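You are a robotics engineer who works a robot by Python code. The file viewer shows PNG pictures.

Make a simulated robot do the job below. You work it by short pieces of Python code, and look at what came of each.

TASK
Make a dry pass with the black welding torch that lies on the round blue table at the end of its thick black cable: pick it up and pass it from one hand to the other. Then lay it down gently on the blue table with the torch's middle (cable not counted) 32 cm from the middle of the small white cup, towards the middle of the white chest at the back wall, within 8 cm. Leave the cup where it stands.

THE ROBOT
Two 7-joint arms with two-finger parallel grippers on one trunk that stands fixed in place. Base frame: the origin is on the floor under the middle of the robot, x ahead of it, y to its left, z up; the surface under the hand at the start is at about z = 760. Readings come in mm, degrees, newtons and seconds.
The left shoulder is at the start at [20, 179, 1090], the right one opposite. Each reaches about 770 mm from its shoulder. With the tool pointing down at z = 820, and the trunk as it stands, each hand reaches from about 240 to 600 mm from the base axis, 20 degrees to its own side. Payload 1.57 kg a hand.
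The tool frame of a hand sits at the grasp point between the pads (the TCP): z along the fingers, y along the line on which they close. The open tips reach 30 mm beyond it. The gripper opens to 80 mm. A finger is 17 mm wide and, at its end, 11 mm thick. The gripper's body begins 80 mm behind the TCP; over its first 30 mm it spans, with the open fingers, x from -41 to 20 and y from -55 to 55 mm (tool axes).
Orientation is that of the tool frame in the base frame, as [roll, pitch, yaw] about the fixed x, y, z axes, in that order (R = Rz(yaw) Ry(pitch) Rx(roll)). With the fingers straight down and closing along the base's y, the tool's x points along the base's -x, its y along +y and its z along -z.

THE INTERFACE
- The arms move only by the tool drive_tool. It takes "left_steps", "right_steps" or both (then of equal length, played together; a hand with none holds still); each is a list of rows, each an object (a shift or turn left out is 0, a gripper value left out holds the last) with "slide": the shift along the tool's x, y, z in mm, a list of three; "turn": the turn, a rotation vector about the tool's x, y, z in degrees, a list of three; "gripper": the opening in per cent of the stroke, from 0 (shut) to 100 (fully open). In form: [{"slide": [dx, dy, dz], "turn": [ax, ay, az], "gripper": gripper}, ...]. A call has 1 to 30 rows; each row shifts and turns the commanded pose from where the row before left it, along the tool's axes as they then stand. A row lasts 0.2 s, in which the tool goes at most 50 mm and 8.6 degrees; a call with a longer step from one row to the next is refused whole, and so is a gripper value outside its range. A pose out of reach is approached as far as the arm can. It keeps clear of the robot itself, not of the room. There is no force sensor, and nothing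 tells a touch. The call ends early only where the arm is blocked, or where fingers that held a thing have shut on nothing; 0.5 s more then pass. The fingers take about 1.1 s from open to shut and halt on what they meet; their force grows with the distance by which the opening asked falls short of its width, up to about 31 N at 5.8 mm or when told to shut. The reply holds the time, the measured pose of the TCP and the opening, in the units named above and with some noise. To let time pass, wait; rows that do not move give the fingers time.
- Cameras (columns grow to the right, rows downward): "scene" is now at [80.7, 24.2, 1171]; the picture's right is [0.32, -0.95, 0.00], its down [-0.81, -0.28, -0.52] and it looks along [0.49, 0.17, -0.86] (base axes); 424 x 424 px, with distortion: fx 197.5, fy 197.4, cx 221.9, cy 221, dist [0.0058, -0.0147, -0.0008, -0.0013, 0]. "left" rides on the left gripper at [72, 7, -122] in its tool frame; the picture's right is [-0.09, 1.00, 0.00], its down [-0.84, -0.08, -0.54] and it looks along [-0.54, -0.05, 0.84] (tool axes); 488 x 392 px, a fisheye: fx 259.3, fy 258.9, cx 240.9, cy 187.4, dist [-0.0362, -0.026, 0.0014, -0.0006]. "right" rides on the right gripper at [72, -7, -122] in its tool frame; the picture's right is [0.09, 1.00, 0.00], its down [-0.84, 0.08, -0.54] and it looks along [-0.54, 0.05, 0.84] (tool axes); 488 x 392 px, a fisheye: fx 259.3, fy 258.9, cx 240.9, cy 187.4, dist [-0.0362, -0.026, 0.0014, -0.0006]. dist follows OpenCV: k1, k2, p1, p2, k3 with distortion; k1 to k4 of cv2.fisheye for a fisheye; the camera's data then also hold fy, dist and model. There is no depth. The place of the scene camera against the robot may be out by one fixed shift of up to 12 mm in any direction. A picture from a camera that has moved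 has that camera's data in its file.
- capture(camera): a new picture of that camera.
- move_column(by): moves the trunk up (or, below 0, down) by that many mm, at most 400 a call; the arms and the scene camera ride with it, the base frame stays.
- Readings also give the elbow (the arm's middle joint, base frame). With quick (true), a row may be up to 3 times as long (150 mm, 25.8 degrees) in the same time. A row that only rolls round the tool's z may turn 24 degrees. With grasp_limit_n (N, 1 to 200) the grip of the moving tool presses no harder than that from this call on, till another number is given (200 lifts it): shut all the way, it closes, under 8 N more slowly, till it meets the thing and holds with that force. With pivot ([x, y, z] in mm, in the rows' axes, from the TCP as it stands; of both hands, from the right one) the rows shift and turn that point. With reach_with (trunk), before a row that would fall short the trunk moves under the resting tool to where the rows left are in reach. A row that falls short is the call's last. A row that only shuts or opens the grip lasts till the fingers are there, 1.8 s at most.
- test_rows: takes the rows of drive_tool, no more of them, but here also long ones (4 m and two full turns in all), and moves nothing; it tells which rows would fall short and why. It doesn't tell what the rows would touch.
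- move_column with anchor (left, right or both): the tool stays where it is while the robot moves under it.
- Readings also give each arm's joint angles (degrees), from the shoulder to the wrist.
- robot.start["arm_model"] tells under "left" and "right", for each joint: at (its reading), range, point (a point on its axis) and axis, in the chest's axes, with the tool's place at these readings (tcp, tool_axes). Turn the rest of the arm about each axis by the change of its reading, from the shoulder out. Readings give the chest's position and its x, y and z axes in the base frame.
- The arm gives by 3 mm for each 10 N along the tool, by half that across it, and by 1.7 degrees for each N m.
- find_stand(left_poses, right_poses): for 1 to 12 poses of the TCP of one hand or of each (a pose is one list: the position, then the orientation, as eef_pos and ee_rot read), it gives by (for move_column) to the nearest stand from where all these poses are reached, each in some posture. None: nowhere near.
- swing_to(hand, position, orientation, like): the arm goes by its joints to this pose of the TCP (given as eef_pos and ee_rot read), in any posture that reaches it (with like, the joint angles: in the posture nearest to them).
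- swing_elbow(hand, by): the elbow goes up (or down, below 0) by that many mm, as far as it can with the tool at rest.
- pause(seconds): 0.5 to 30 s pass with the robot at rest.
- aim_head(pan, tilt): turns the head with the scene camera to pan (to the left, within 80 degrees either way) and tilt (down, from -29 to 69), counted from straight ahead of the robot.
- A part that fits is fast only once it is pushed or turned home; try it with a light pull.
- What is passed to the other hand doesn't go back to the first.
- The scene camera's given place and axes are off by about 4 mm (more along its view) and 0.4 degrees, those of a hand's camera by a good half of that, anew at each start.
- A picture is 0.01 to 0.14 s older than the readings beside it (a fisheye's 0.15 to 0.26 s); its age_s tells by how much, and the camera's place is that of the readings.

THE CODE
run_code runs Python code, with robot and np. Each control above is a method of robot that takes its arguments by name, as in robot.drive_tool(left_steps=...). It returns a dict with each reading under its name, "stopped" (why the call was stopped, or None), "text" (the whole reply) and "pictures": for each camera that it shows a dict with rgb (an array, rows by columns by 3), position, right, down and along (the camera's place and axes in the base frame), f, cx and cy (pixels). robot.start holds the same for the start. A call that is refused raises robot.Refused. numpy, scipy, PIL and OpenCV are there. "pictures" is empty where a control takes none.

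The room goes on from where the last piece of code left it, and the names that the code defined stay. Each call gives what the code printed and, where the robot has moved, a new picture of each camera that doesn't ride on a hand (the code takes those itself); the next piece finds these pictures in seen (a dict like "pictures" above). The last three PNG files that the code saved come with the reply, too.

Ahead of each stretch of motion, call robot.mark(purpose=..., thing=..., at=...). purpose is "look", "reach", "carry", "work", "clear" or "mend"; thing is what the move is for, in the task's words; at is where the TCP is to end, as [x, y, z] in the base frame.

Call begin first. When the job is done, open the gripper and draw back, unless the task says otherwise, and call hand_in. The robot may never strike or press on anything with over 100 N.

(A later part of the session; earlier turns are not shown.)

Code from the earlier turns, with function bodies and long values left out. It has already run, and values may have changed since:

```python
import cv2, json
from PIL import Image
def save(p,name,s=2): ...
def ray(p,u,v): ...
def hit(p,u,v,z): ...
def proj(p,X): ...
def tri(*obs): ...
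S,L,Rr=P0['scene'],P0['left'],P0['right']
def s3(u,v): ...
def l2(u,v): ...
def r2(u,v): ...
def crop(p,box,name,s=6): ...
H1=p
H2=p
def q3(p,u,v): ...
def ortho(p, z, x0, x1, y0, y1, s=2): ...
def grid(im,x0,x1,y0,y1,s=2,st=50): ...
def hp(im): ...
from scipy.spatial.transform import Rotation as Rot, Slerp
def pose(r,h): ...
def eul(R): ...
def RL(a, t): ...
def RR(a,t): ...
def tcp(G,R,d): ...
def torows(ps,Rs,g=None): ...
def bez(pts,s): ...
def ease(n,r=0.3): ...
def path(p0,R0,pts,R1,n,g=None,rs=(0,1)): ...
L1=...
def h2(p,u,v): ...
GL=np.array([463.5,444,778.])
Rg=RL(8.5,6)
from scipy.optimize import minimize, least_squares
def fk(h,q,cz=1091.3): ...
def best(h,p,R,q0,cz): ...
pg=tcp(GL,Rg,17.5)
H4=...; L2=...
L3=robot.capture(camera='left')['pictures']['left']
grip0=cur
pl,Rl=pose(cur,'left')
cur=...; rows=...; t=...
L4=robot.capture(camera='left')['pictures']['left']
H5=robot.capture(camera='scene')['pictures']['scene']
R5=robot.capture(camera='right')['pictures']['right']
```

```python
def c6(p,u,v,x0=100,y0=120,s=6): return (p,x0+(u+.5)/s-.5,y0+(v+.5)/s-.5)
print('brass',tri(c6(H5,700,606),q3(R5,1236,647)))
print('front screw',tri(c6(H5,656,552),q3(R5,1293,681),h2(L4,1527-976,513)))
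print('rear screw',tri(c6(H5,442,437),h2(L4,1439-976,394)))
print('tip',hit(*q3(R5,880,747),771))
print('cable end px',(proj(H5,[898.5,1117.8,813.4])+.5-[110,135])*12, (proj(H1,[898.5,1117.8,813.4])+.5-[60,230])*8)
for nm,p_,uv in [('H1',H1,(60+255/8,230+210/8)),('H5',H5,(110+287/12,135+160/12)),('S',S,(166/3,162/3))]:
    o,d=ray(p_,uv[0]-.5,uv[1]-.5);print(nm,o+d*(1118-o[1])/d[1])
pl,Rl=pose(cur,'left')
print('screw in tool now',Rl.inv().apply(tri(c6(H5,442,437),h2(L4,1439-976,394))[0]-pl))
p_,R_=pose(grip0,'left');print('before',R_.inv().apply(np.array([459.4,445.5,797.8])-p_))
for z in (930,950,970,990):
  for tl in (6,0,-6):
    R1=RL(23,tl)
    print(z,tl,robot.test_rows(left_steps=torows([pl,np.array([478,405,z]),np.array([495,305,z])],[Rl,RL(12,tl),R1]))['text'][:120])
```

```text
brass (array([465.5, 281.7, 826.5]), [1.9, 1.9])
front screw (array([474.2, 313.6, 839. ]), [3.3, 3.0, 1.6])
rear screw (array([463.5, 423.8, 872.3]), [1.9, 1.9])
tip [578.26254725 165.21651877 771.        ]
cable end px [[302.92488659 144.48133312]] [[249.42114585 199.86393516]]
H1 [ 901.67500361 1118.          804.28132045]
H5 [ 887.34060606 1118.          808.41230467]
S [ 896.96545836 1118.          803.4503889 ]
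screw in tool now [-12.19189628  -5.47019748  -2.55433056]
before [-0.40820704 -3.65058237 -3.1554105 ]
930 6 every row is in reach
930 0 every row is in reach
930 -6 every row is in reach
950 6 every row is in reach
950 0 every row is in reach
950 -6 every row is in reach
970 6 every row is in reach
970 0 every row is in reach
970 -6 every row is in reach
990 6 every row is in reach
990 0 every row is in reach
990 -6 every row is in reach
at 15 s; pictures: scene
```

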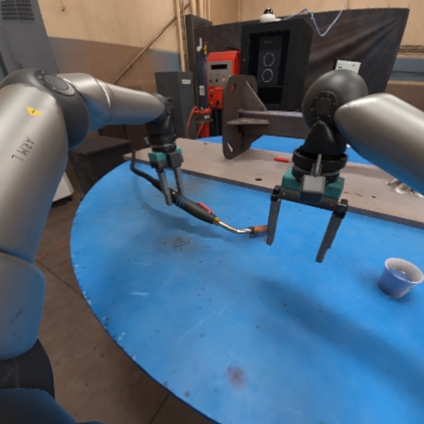

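```python
pu=np.array([478,400,950.])
robot.mark(purpose='carry',thing='black welding torch',at=pu.tolist())
rows=path(pl,Rl,[pl+[2,-14,45],pu],RL(14,4),10)
t=robot.test_rows(left_steps=rows)['text'];print(t)
if 'every row' in t:
    cur=robot.drive_tool(left_steps=rows);print(cur['text'])
L6=robot.capture(camera='left')['pictures']['left'];R6=robot.capture(camera='right')['pictures']['right']
Image.fromarray(np.hstack([L6['rgb'],R6['rgb']])).resize((1952,784),Image.LANCZOS).save('l1.png')
H6=robot.capture(camera='scene')['pictures']['scene'];crop(H6,(100,100,310,270),'h3.png',6)
```

```text
every row is in reach
t: 17.5
left_eef_pos: [476.7, 401.7, 952.4]
left_ee_rot: [179.9, 4.6, 76.4]
left_finger_gap: 37.1
left_joint angles: [-51.3, 140.9, 31.0, 44.9, 136.4, -92.6, -113.0]
left_elbow: [220.4, 353.0, 1140.1]
right_eef_pos: [394.0, 75.8, 898.5]
right_ee_rot: [180.0, 0.0, 180.0]
right_finger_gap: 80.0
right_joint angles: [89.1, 2.7, -68.8, 81.2, 85.7, -110.8, 77.6]
right_elbow: [311.6, -166.4, 1013.2]
left joints allow a turn about the tool's z of: [60.0, -290.0]
trunk travel left (down, up): [-63.0, 507.0]
chest position: [0.9, 1.0, 1010.5]
chest axes: [[1.0, 0.0, -0.0006], [0.0, 1.0, -0.0005], [0.0006, 0.0005, 1.0]]
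head pan, tilt: [30.1, 34.9]
at 18 s; pictures: scene, l1.png, h3.png
```

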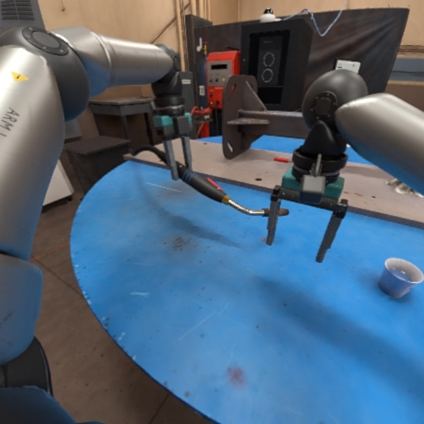

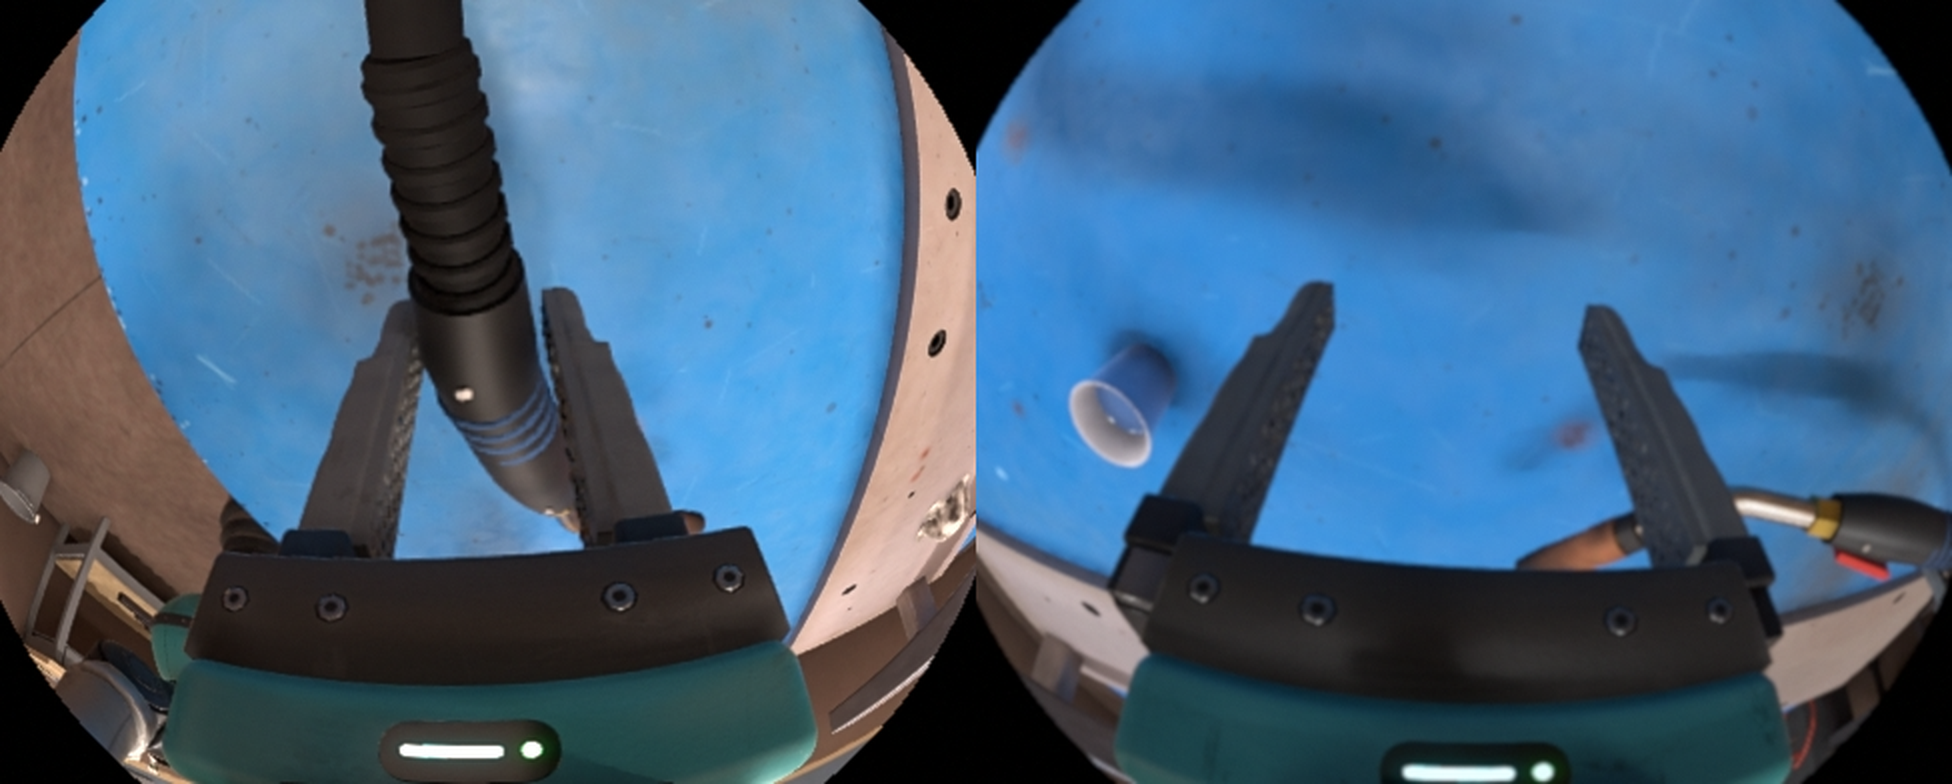

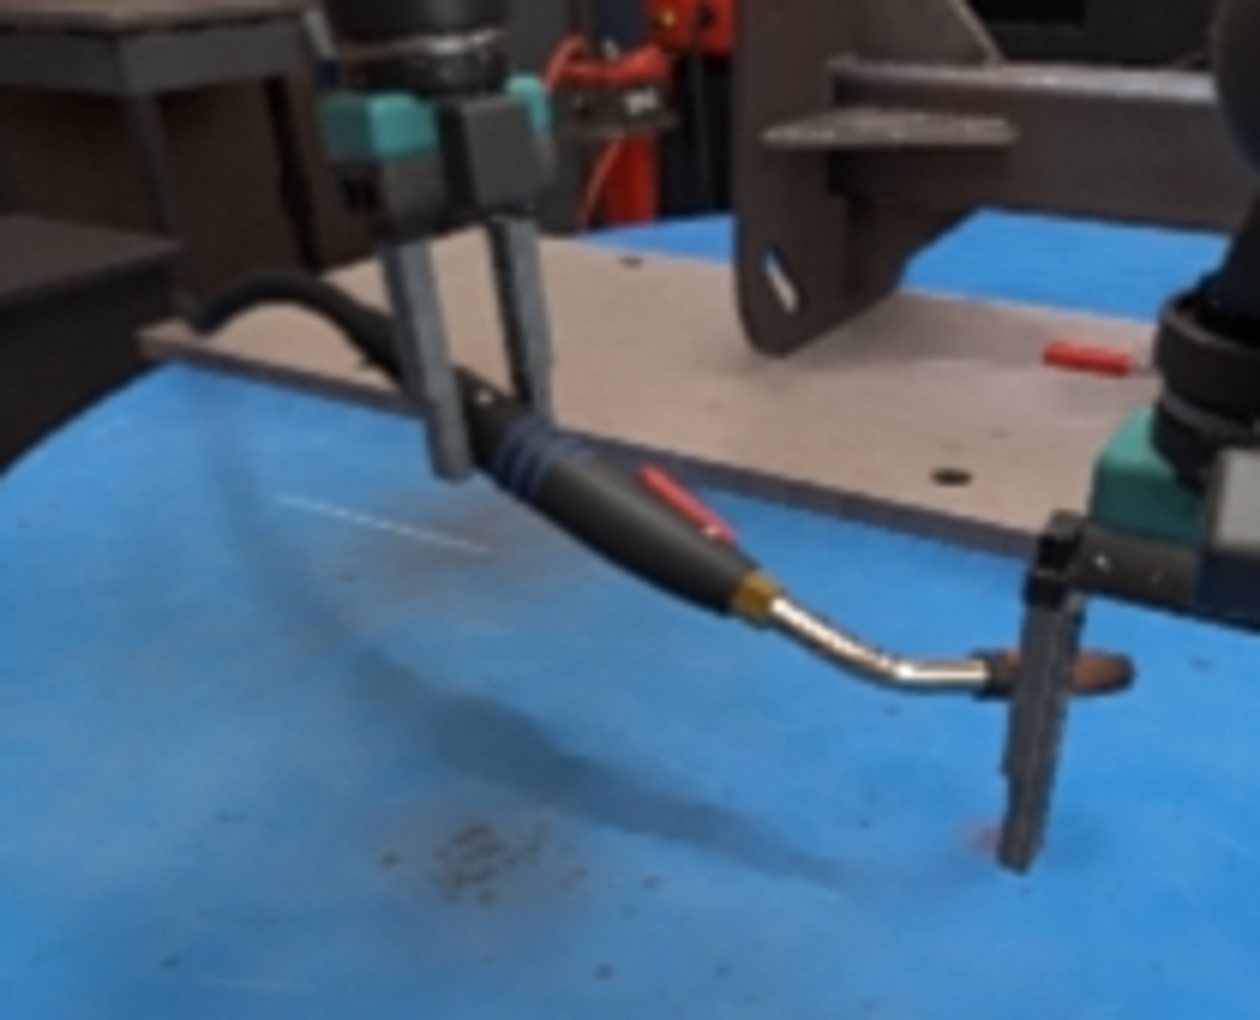

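```python
def shifted(p,d):
    q=dict(p);q['position']=np.array(p['position'])+d;return q
def isS(p): return p.get('model')!='fisheye'
obs0={'rs':[(S,90+310/8-.5,120+179/8-.5),(L,150+626/6-.5,170+260/6-.5),q3(H1,377,1035),q3(H2,1073,1069),h2(L1,463,280),h2(L2,466,370)],
 'fs':[(S,90+606/8-.5,120+238/8-.5),(L,150+180/6-.5,170+298/6-.5),q3(H1,487,1066),r2(800,342),h2(L1,513,470)],
 'br':[s3(528,469),r2(766,328),q3(H1,516,1091),q3(H2,1245,1255),q3(H4,639,697)],
 'tip':[s3(698,447),r2(570,408),q3(H1,698,1060)],
 'tr':[s3(468,436),r2(823,369),l2(433,447),h2(L1,553,368),h2(L2,592,452),q3(H4,589,660)]}
keys=list(obs0)
def res(x):
    o=[]
    for i,k in enumerate(keys):
        for p_,u,v in obs0[k]: o+=list(proj(shifted(p_,x[-3:]) if isS(p_) else p_,x[3*i:3*i+3])[0]-[u,v])
    return np.r_[o,x[-3:]/8]
s=least_squares(res,np.r_[np.concatenate([tri(*obs0[k])[0] for k in keys]),0,0,0],loss='soft_l1')
M={k:s.x[3*i:3*i+3] for i,k in enumerate(keys)};dS=s.x[-3:];print({k:v.round(1) for k,v in M.items()},dS,np.abs(s.fun).max())
GR=np.array([461,408,779.])
def fit(obs,x0):
    def rs_(x):
        R=Rot.from_rotvec(x[3:]);o=[]
        for k,(p_,u,v) in obs: o+=list(proj(shifted(p_,dS) if isS(p_) else p_,x[:3]+R.apply(M[k]-GR))[0]-[u,v])
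        return o
    s=least_squares(rs_,x0,loss='soft_l1');print('fit res',np.round(s.fun,1));return s.x[:3],Rot.from_rotvec(s.x[3:])
c7=lambda u,v:c6(H6,u,v,100,100)
Gt,Rt=fit([('rs',c7(484,398)),('rs',h2(L6,463,395)),('fs',c7(713,531)),('fs',h2(L6,551,513)),('fs',h2(R6,1866-976,548)),('br',c7(755,597)),('br',h2(R6,1824-976,519)),('tip',c7(1132,669)),('tr',c7(645,471)),('tr',h2(R6,1889-976,574))],[475,365,925,0.3,0,0])
print(Gt,eul(Rt),'tip',Gt+Rt.apply(M['tip']-GR))
pl,Rl=pose(cur,'left');pr,Rr_=pose(cur,'right')
print('left tcp in torch',Rt.inv().apply(pl-Gt)+GR,eul(Rt.inv()*Rl))
for sy in(-18.5,18.5):print('left tip corner',Rt.inv().apply(pl+Rl.apply([-8.5,sy,30])-Gt)+GR)
```

```text
{'rs': array([459.8, 445.7, 798.1]), 'fs': array([463.4, 329.3, 796.8]), 'br': array([461.4, 298.1, 786.1]), 'tip': array([560.9, 160. , 767.7]), 'tr': array([491.2, 381.8, 779.5])} [-6.0912309   3.33349356  3.0650003 ] 1.8528644206731144
fit res [ 0.6 -0.6 -0.1 -0.1 -0.5  0.1 -1.7  0.1  0.1 -0.8  1.4 -0.8 -0.7  1.2
 -1.1  0.1 -0.3 -0.1 -1.   0.3]
[472.01307093 364.76517371 926.57510087] [18.9, -7.2, -4.0] tip [566.24832712 126.74590933 848.79943116]
left tcp in torch [466.33782592 451.38287569 790.93766411] [-176.1, 24.4, 80.2]
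left tip corner [442.81908245 435.55772455 768.33383043]
left tip corner [479.01901553 428.24780838 766.06888669]
at 18 s; pictures: none, as the robot has not moved
```

```python
Rz=Rot.from_euler('z',-8,degrees=True)
Gh=np.array([492,275,908.]);Rth=Rz*Rt
plh=Gh+Rz.apply(pl-Gt);Rlh=Rz*Rl
Rrel=RR(2,38);Rrh=Rth*Rrel;Gg=Gh+Rth.apply([0,-2,0])
ppre=tcp(Gg,Rrh,90)
print(plh,eul(Rlh),ppre,eul(Rrh))
n=18
lrows=path(pl,Rl,[plh],Rlh,n)
rrows=path(pr,Rr_,[pr+[0,15,55],tcp(Gg,Rrh,150)+[-15,0,-15],ppre],Rrh,n,80)
print(max(np.linalg.norm(x['turn']) for x in rrows))
def roll(p,R,rows):
    out=[(p,R)]
    for r_ in rows:
        p=p+R.apply(r_.get('slide',[0,0,0]));R=R*Rot.from_rotvec(r_.get('turn',[0,0,0]),degrees=True);out.append((p,R))
    return out
def box(x,y,z,st=6):
    g=np.meshgrid(*[np.linspace(a,b,max(2,int((b-a)/st)+1)) for a,b in (x,y,z)]);return np.stack([a.ravel() for a in g],1)
def hand(gap,sy):
    return np.vstack([box((-8.5,8.5),(gap/2,gap/2+12),(-80,30),3),box((-8.5,8.5),(-gap/2-12,-gap/2),(-80,30),3),box((-41,20),(-55,55),(-110,-80)),box((-48,48),(-55,55),(-255,-110),10),box((55,105),(sy-20,sy+20),(-160,-110))])
from scipy.spatial import cKDTree
ax=np.array([[478,538,779,12],[470,477,779,16],[461,408,779,20],[460,340,781,19],[461,298,785,13],[465,245,783,8],[500,203,777,12],[561,160,770,12]],float)
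axp=np.vstack([np.linspace(a,b,10) for a,b in zip(ax,ax[1:])])
tl=Rl.inv().apply(Gt+Rt.apply(axp[:,:3]-GR)-pl)
for (a,A),(b,Bq) in list(zip(roll(pl,Rl,lrows),roll(pr,Rr_,rrows)))[::2]+[((plh,Rlh),(tcp(Gg,Rrh,17),Rrh))]:
    T=cKDTree(b+Bq.apply(hand(64,-7)))
    print(b.round(),'torch',(T.query(a+A.apply(tl))[0]-axp[:,3]).min().round(),'left',T.query(a+A.apply(hand(37,7)))[0].min().round())
print(robot.test_rows(left_steps=lrows,right_steps=rrows)['text'])
Rf=RR(14,38)
for Gf in ([518,251,779],[512,245,779]):
  print(robot.test_rows(left_steps=lrows+torows([plh,plh,plh+Rlh.apply([12,0,-45]),np.array([430,420,1000]),np.array([430,420,1000])],[Rlh]*5),right_steps=rrows+torows([ppre]+[tcp(Gg,Rrh,17)]*3+[tcp(Gf,Rf,17)],[Rrh]*4+[Rf]))['text'])
```

```text
[501.7816505  310.92308465 933.82489913] [179.9, 4.6, 68.4] [468.14058897 201.07499652 955.86779168] [-168.0, 56.6, -93.9]
6.761205967852917
[394.  76. 898.] torch 100.0 left 233.0
[394.  78. 905.] torch 97.0 left 230.0
[397.  85. 921.] torch 88.0 left 221.0
[403.  99. 937.] torch 81.0 left 206.0
[414. 116. 950.] torch 75.0 left 189.0
[426. 136. 958.] torch 61.0 left 168.0
[440. 158. 962.] torch 50.0 left 137.0
[454. 179. 961.] torch 41.0 left 112.0
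[464. 195. 958.] torch 34.0 left 85.0
[468. 201. 956.] torch 32.0 left 73.0
[487. 260. 917.] torch 12.0 left 9.0
every row is in reach
every row is in reach
every row is in reach
at 18 s; pictures: scene
```

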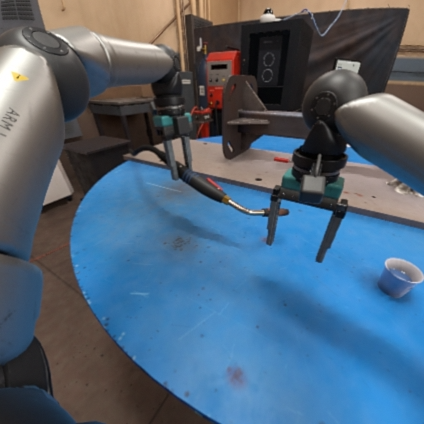

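```python
robot.mark(purpose='carry',thing='black welding torch',at=plh.round().tolist())
cur=robot.drive_tool(left_steps=lrows,right_steps=rrows);print(cur['text'])
L7=robot.capture(camera='left')['pictures']['left'];R7=robot.capture(camera='right')['pictures']['right']
save(L7,'l1.png',2);save(R7,'r1.png',3)
H7=robot.capture(camera='scene')['pictures']['scene'];crop(H7,(110,80,360,280),'h3.png',6)
```

```text
t: 22.1
left_eef_pos: [502.3, 310.0, 931.3]
left_ee_rot: [-180.0, 4.3, 68.4]
left_finger_gap: 37.1
left_joint angles: [-55.2, 145.2, 41.6, 53.9, 132.0, -88.7, -105.8]
left_elbow: [237.4, 329.6, 1133.8]
right_eef_pos: [468.2, 199.8, 954.9]
right_ee_rot: [-168.2, 56.7, -94.1]
right_finger_gap: 63.9
right_joint angles: [81.4, 9.6, -66.8, 85.9, 78.5, -53.3, -6.7]
right_elbow: [311.2, -201.8, 977.3]
left joints allow a turn about the tool's z of: [70.0, -280.0]
right joints allow a turn about the tool's z of: [200.0, -160.0]
trunk travel left (down, up): [-63.0, 507.0]
chest position: [-0.5, -0.0, 1010.5]
chest axes: [[1.0, 0.0, -0.0006], [0.0, 1.0, -0.0006], [0.0006, 0.0006, 1.0]]
head pan, tilt: [30.1, 34.9]
at 22 s; pictures: scene, l1.png, r1.png, h3.png
```

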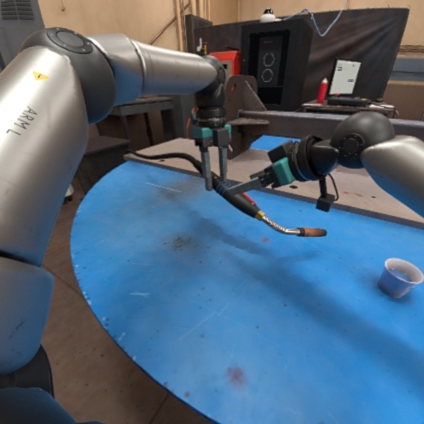

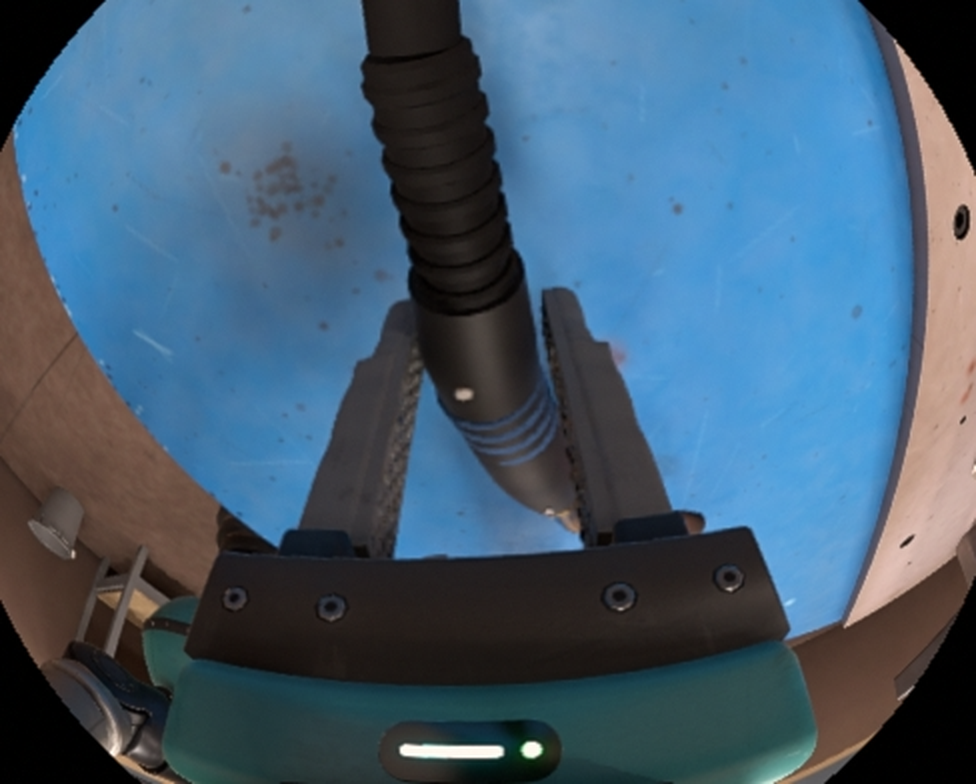

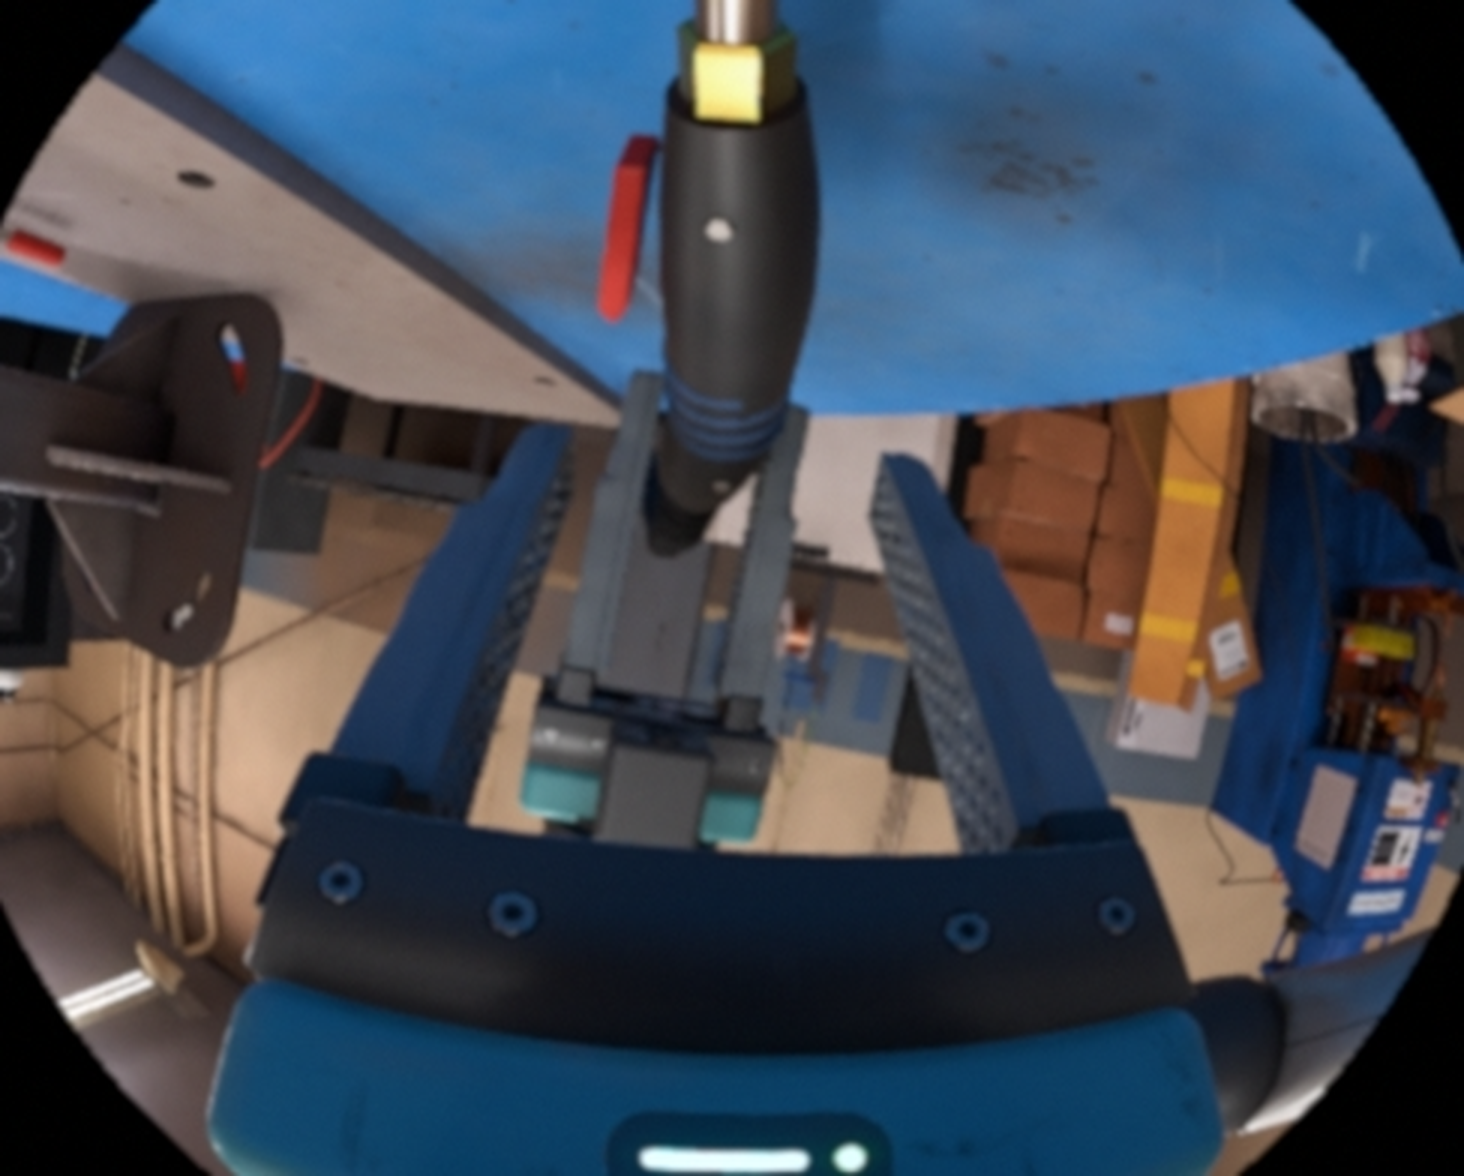

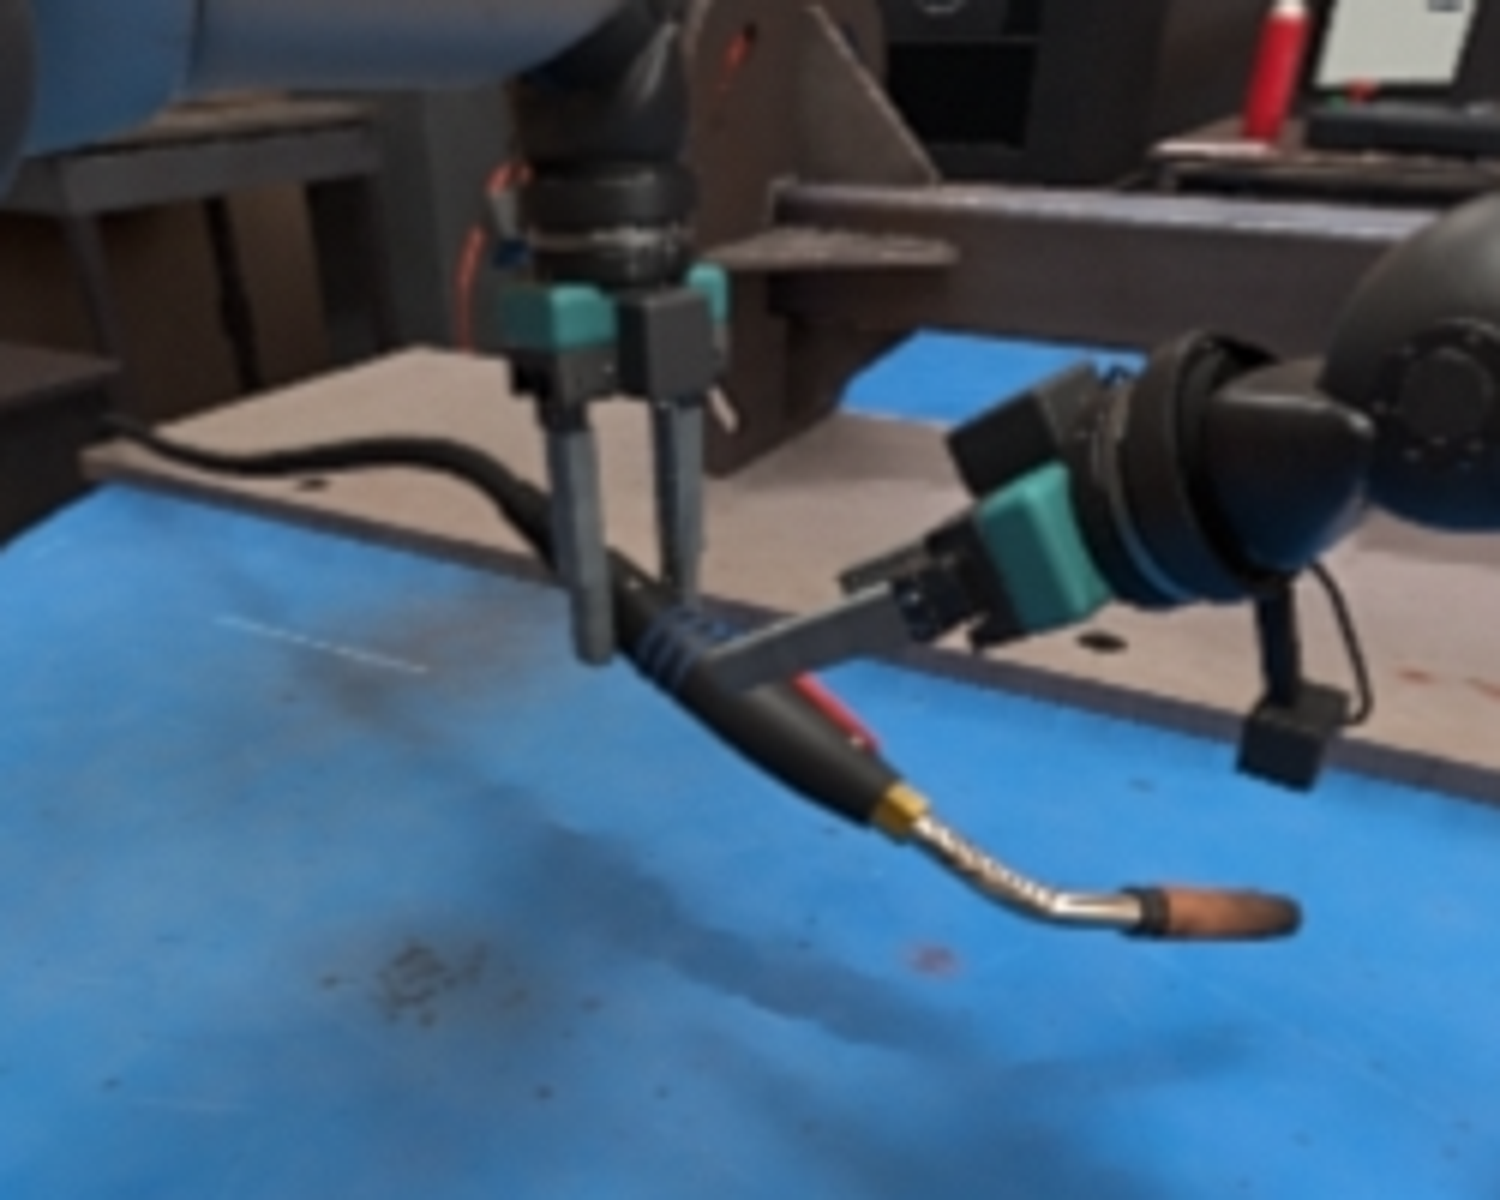

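```python
c8=lambda u,v:c6(H7,u,v,110,80)
Gt2,Rt2=fit([('rs',h2(L7,463,395)),('rs',q3(R7,720,486)),('fs',c8(857,740)),('fs',h2(L7,550,513)),('fs',q3(R7,718,230)),('br',c8(899,812)),('br',q3(R7,737,62)),('tip',c8(1300,915)),('tr',q3(R7,612,305))],np.r_[Gh,Rth.as_rotvec()])
pl2,Rl2=pose(cur,'left');pr2,Rr2=pose(cur,'right')
print(Gt2,eul(Rt2),'pred',pl2+Rl2.apply(Rl.inv().apply(Gt-pl)),eul(Rl2*Rl.inv()*Rt))
Gg=Gt2+Rt2.apply([0,-2,0]);print('G in right tool',Rr2.inv().apply(Gg-pr2),eul(Rt2.inv()*Rr2))
print('trigger rear in right tool',Rr2.inv().apply(Gt2+Rt2.apply(M['tr']+[0,0,6]-GR)-pr2))
for sy in(-29,-18.5,18.5,29):print('left tip corner in right tool',Rr2.inv().apply(pl2+Rl2.apply([-8.5,sy,30])-pr2))
im=np.array(Image.fromarray(R7['rgb']).resize((1464,1176),Image.LANCZOS))
def dots(im,p_,X,c,s=3,o=(0,0)):
    for u,v in (proj(p_,X)+.5-o)*s: cv2.circle(im,(int(u),int(v)),2,c,-1)
th=np.linspace(0,2*np.pi,24)
dots(im,R7,Gg+Rt2.apply(np.stack([18.5*np.cos(th),0*th,19*np.sin(th)],1)),(0,255,0))
for sy in(-29,-18.5,18.5,29): dots(im,R7,pl2+Rl2.apply([[-8.5,sy,z] for z in range(-70,31,10)]),(255,255,0))
Image.fromarray(im[150:750,450:1000]).resize((1100,1200)).save('a.png')
```

```text
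fit res [ 2.2  0.1  1.5 -0.5  0.8  0.7  1.6 -0.3  0.4 -1.6  2.4 -0.3  0.3  2.7
 -1.  -0.5  0.6  2.4]
[492.71051289 272.70598796 904.81196604] [18.9, -7.4, -11.3] pred [492.52152153 274.22105819 905.27457407] [19.2, -7.2, -12.0]
G in right tool [ 2.55034531 -0.57430589 90.54947135] [-180.0, 38.0, -92.8]
trigger rear in right tool [ 16.39133463 -31.89343283  71.48226821]
left tip corner in right tool [-16.66177557  29.53168675 118.13590042]
left tip corner in right tool [-14.92828494  19.18961885 117.60051102]
left tip corner in right tool [ -8.81979416 -17.25385851 115.71390079]
left tip corner in right tool [ -7.08630353 -27.59592641 115.1785114 ]
at 22 s; pictures: a.png
```

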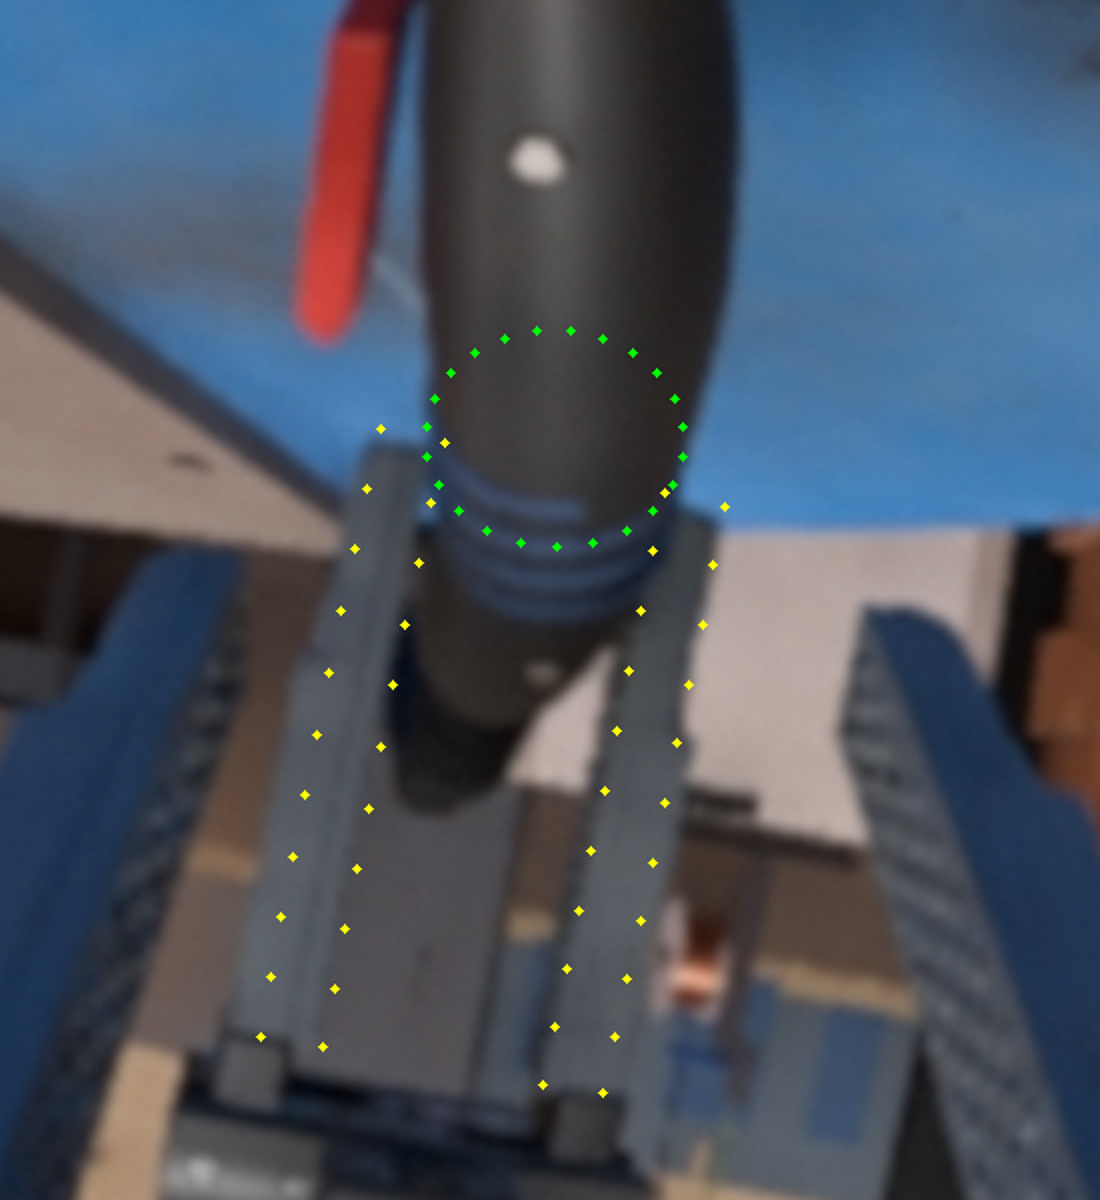

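```python
pg2=pr2+Rr2.apply([0.5,-0.8,75.5])
robot.mark(purpose='reach',thing='black welding torch',at=pg2.round().tolist())
rows=path(pr2,Rr2,[pg2],Rr2,8)
t=robot.test_rows(right_steps=rows)['text'];print(t)
if 'every row' in t:
    cur=robot.drive_tool(right_steps=rows);print(cur['text'])
L8=robot.capture(camera='left')['pictures']['left'];R8=robot.capture(camera='right')['pictures']['right']
save(L8,'l1.png',2);save(R8,'r1.png',3)
H8=robot.capture(camera='scene')['pictures']['scene'];crop(H8,(180,130,340,250),'h3.png',8)
pr3,Rr3=pose(cur,'right');pl3,Rl3=pose(cur,'left')
print('G',Rr3.inv().apply(Gg+pl3-pl2-pr3),'trigger',Rr3.inv().apply(Gt2+pl3-pl2+Rt2.apply(M['tr']+[0,0,6]-GR)-pr3))
```

```text
every row is in reach
t: 24.5
left_eef_pos: [502.4, 309.8, 931.4]
left_ee_rot: [-180.0, 4.3, 68.4]
left_finger_gap: 37.1
left_joint angles: [-55.2, 145.2, 41.6, 53.9, 132.0, -88.6, -105.8]
left_elbow: [237.4, 329.6, 1133.8]
right_eef_pos: [488.5, 259.9, 914.2]
right_ee_rot: [-168.1, 56.8, -94.2]
right_finger_gap: 63.9
right_joint angles: [79.0, -2.6, -69.1, 69.1, 76.8, -48.1, -13.8]
right_elbow: [308.2, -141.3, 966.1]
right joints allow a turn about the tool's z of: [200.0, -160.0]
trunk travel left (down, up): [-63.0, 507.0]
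chest position: [-0.5, -0.1, 1010.5]
chest axes: [[1.0, 0.0, -0.0006], [0.0, 1.0, -0.0005], [0.0006, 0.0005, 1.0]]
head pan, tilt: [30.0, 34.9]
G [ 2.28614123 -0.13451518 14.99170784] trigger [ 16.05776008 -31.53250218  -3.99586336]
at 24 s; pictures: scene, l1.png, r1.png, h3.png
```

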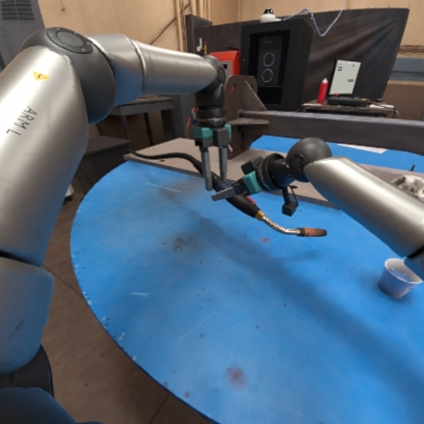

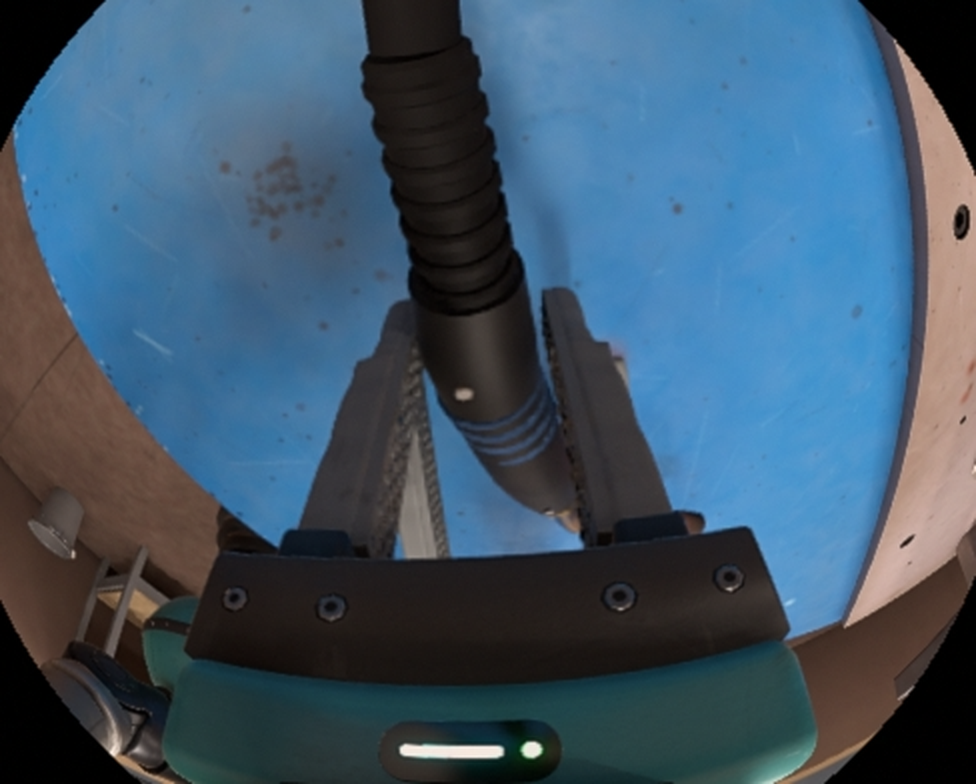

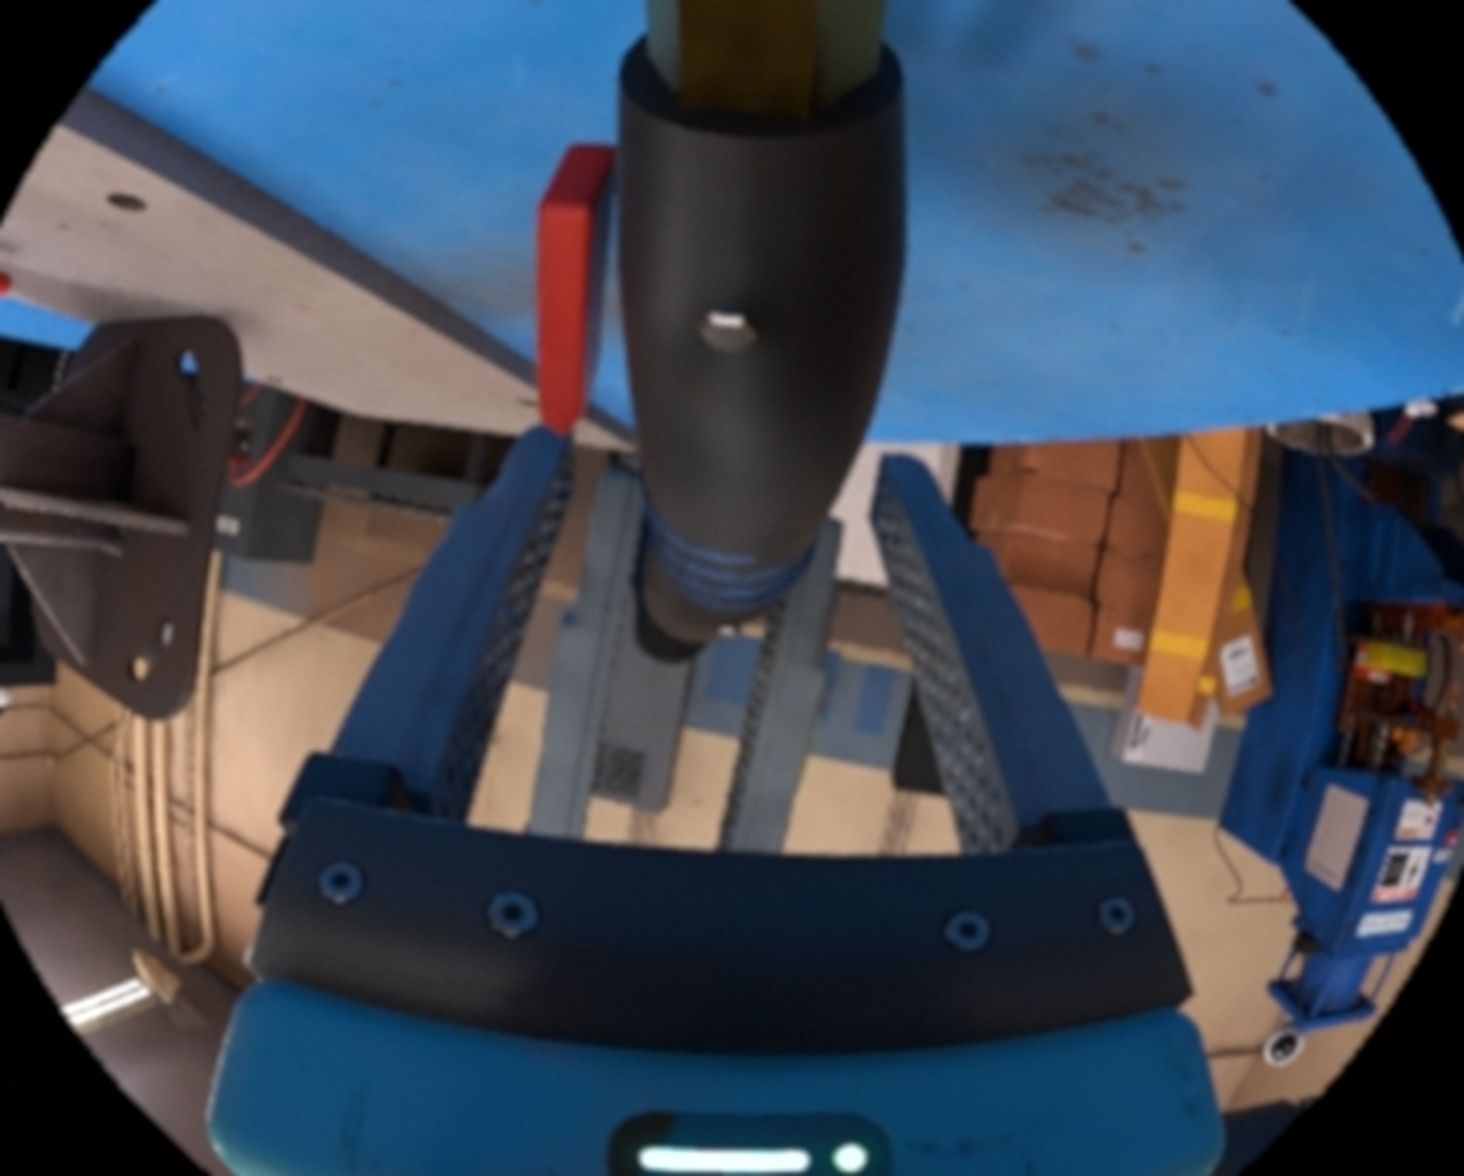

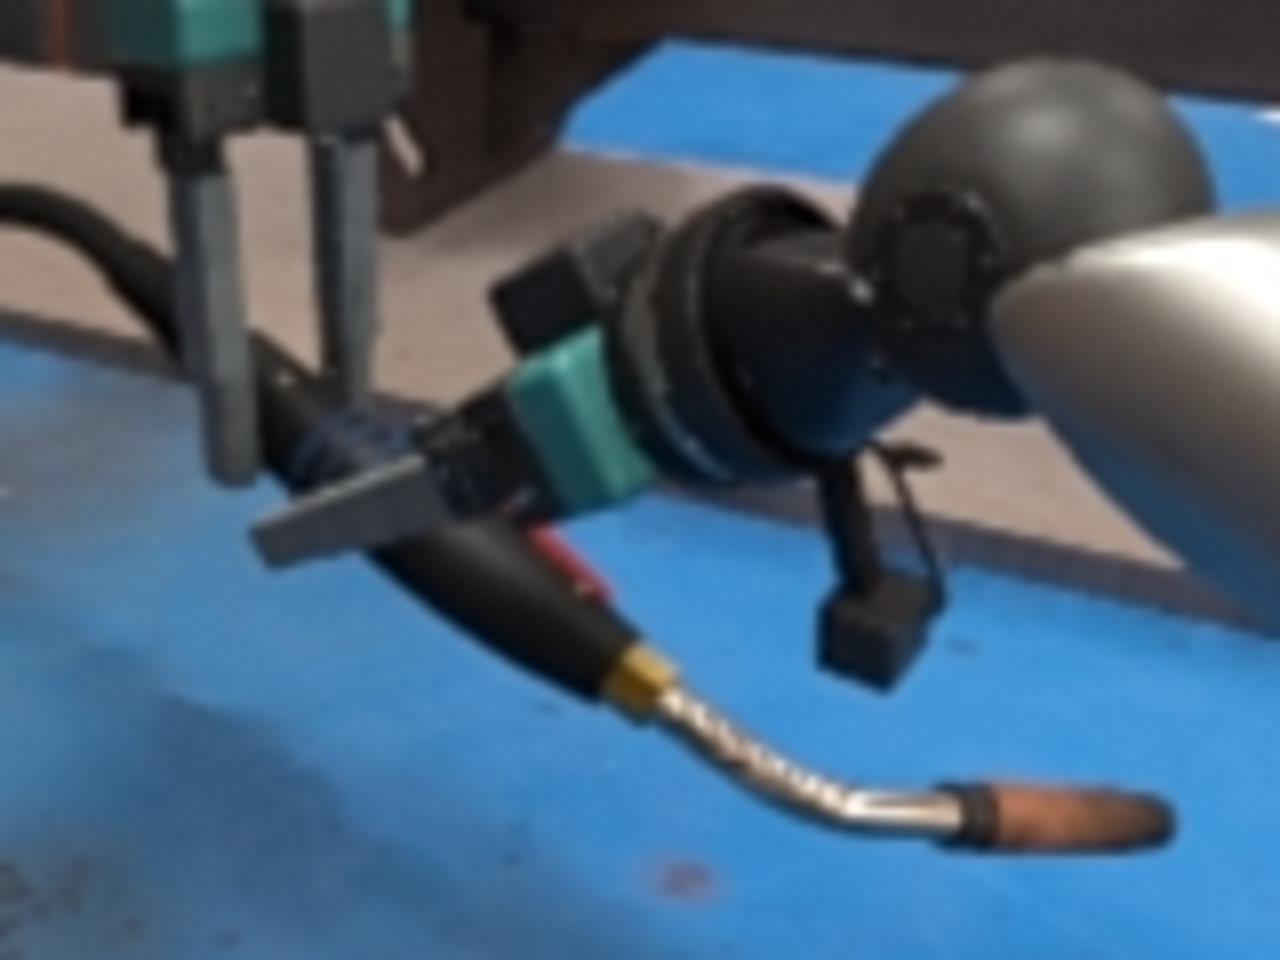

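```python
X,e=tri(q3(R7,612,320),q3(R8,562,433));print('trigger end',Rr3.inv().apply(X-pr3),e)
X,e=tri(q3(R7,718,230),q3(R8,727,331));print('front screw',Rr3.inv().apply(X-pr3),e,'model',Rr3.inv().apply(Gt2+Rt2.apply(M['fs']-GR)-pr3))
im=np.array(Image.fromarray(R8['rgb']).resize((1464,1176),Image.LANCZOS))
for sx in(-8.5,8.5):
  for sy in (-32,32): dots(im,R8,pr3+Rr3.apply([[sx,sy,z] for z in range(-60,31,10)]),(255,255,0))
Image.fromarray(im[300:850,380:1060]).resize((1360,1100)).save('a.png')
```

```text
trigger end [ 17.71580569 -31.45294287   0.05112472] [0.3, 0.3]
front screw [ 50.40658443  -6.13594669 -45.51292569] [0.4, 0.4] model [ 51.39028412  -6.40093298 -46.01925913]
at 24 s; pictures: a.png
```

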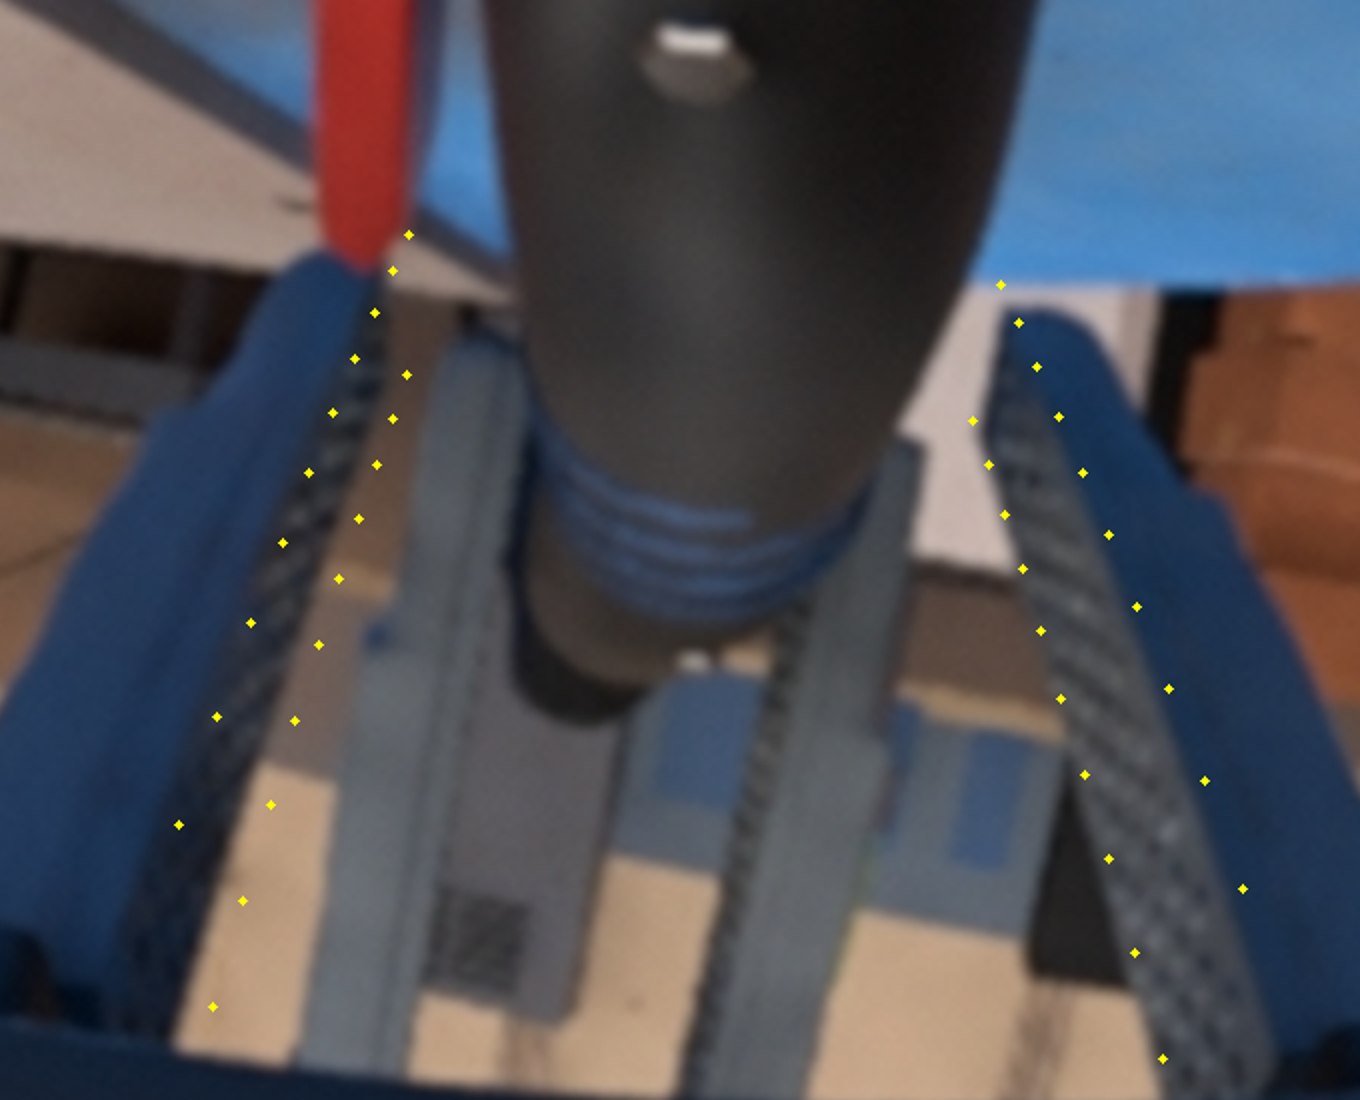

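```python
cur=robot.drive_tool(right_steps=[dict(gripper=0)]);print(cur['text'])
L9=robot.capture(camera='left')['pictures']['left'];R9=robot.capture(camera='right')['pictures']['right']
save(L9,'l1.png',2);save(R9,'r1.png',3)
both=cur
```

```text
t: 25.2
left_eef_pos: [502.3, 309.6, 931.2]
left_ee_rot: [-179.9, 4.3, 68.1]
left_finger_gap: 37.1
left_joint angles: [-55.2, 145.2, 41.6, 54.0, 131.9, -88.6, -106.0]
left_elbow: [237.4, 329.6, 1133.8]
right_eef_pos: [488.3, 259.8, 914.6]
right_ee_rot: [-168.3, 56.6, -94.2]
right_finger_gap: 36.9
right_joint angles: [79.0, -2.6, -69.0, 69.0, 77.1, -48.3, -14.0]
right_elbow: [308.2, -141.3, 966.1]
right joints allow a turn about the tool's z of: [200.0, -160.0]
trunk travel left (down, up): [-63.0, 507.0]
chest position: [-0.5, -0.0, 1010.5]
chest axes: [[1.0, 0.0, -0.0006], [0.0, 1.0, -0.0005], [0.0006, 0.0005, 1.0]]
head pan, tilt: [30.1, 34.9]
at 25 s; pictures: scene, l1.png, r1.png
```

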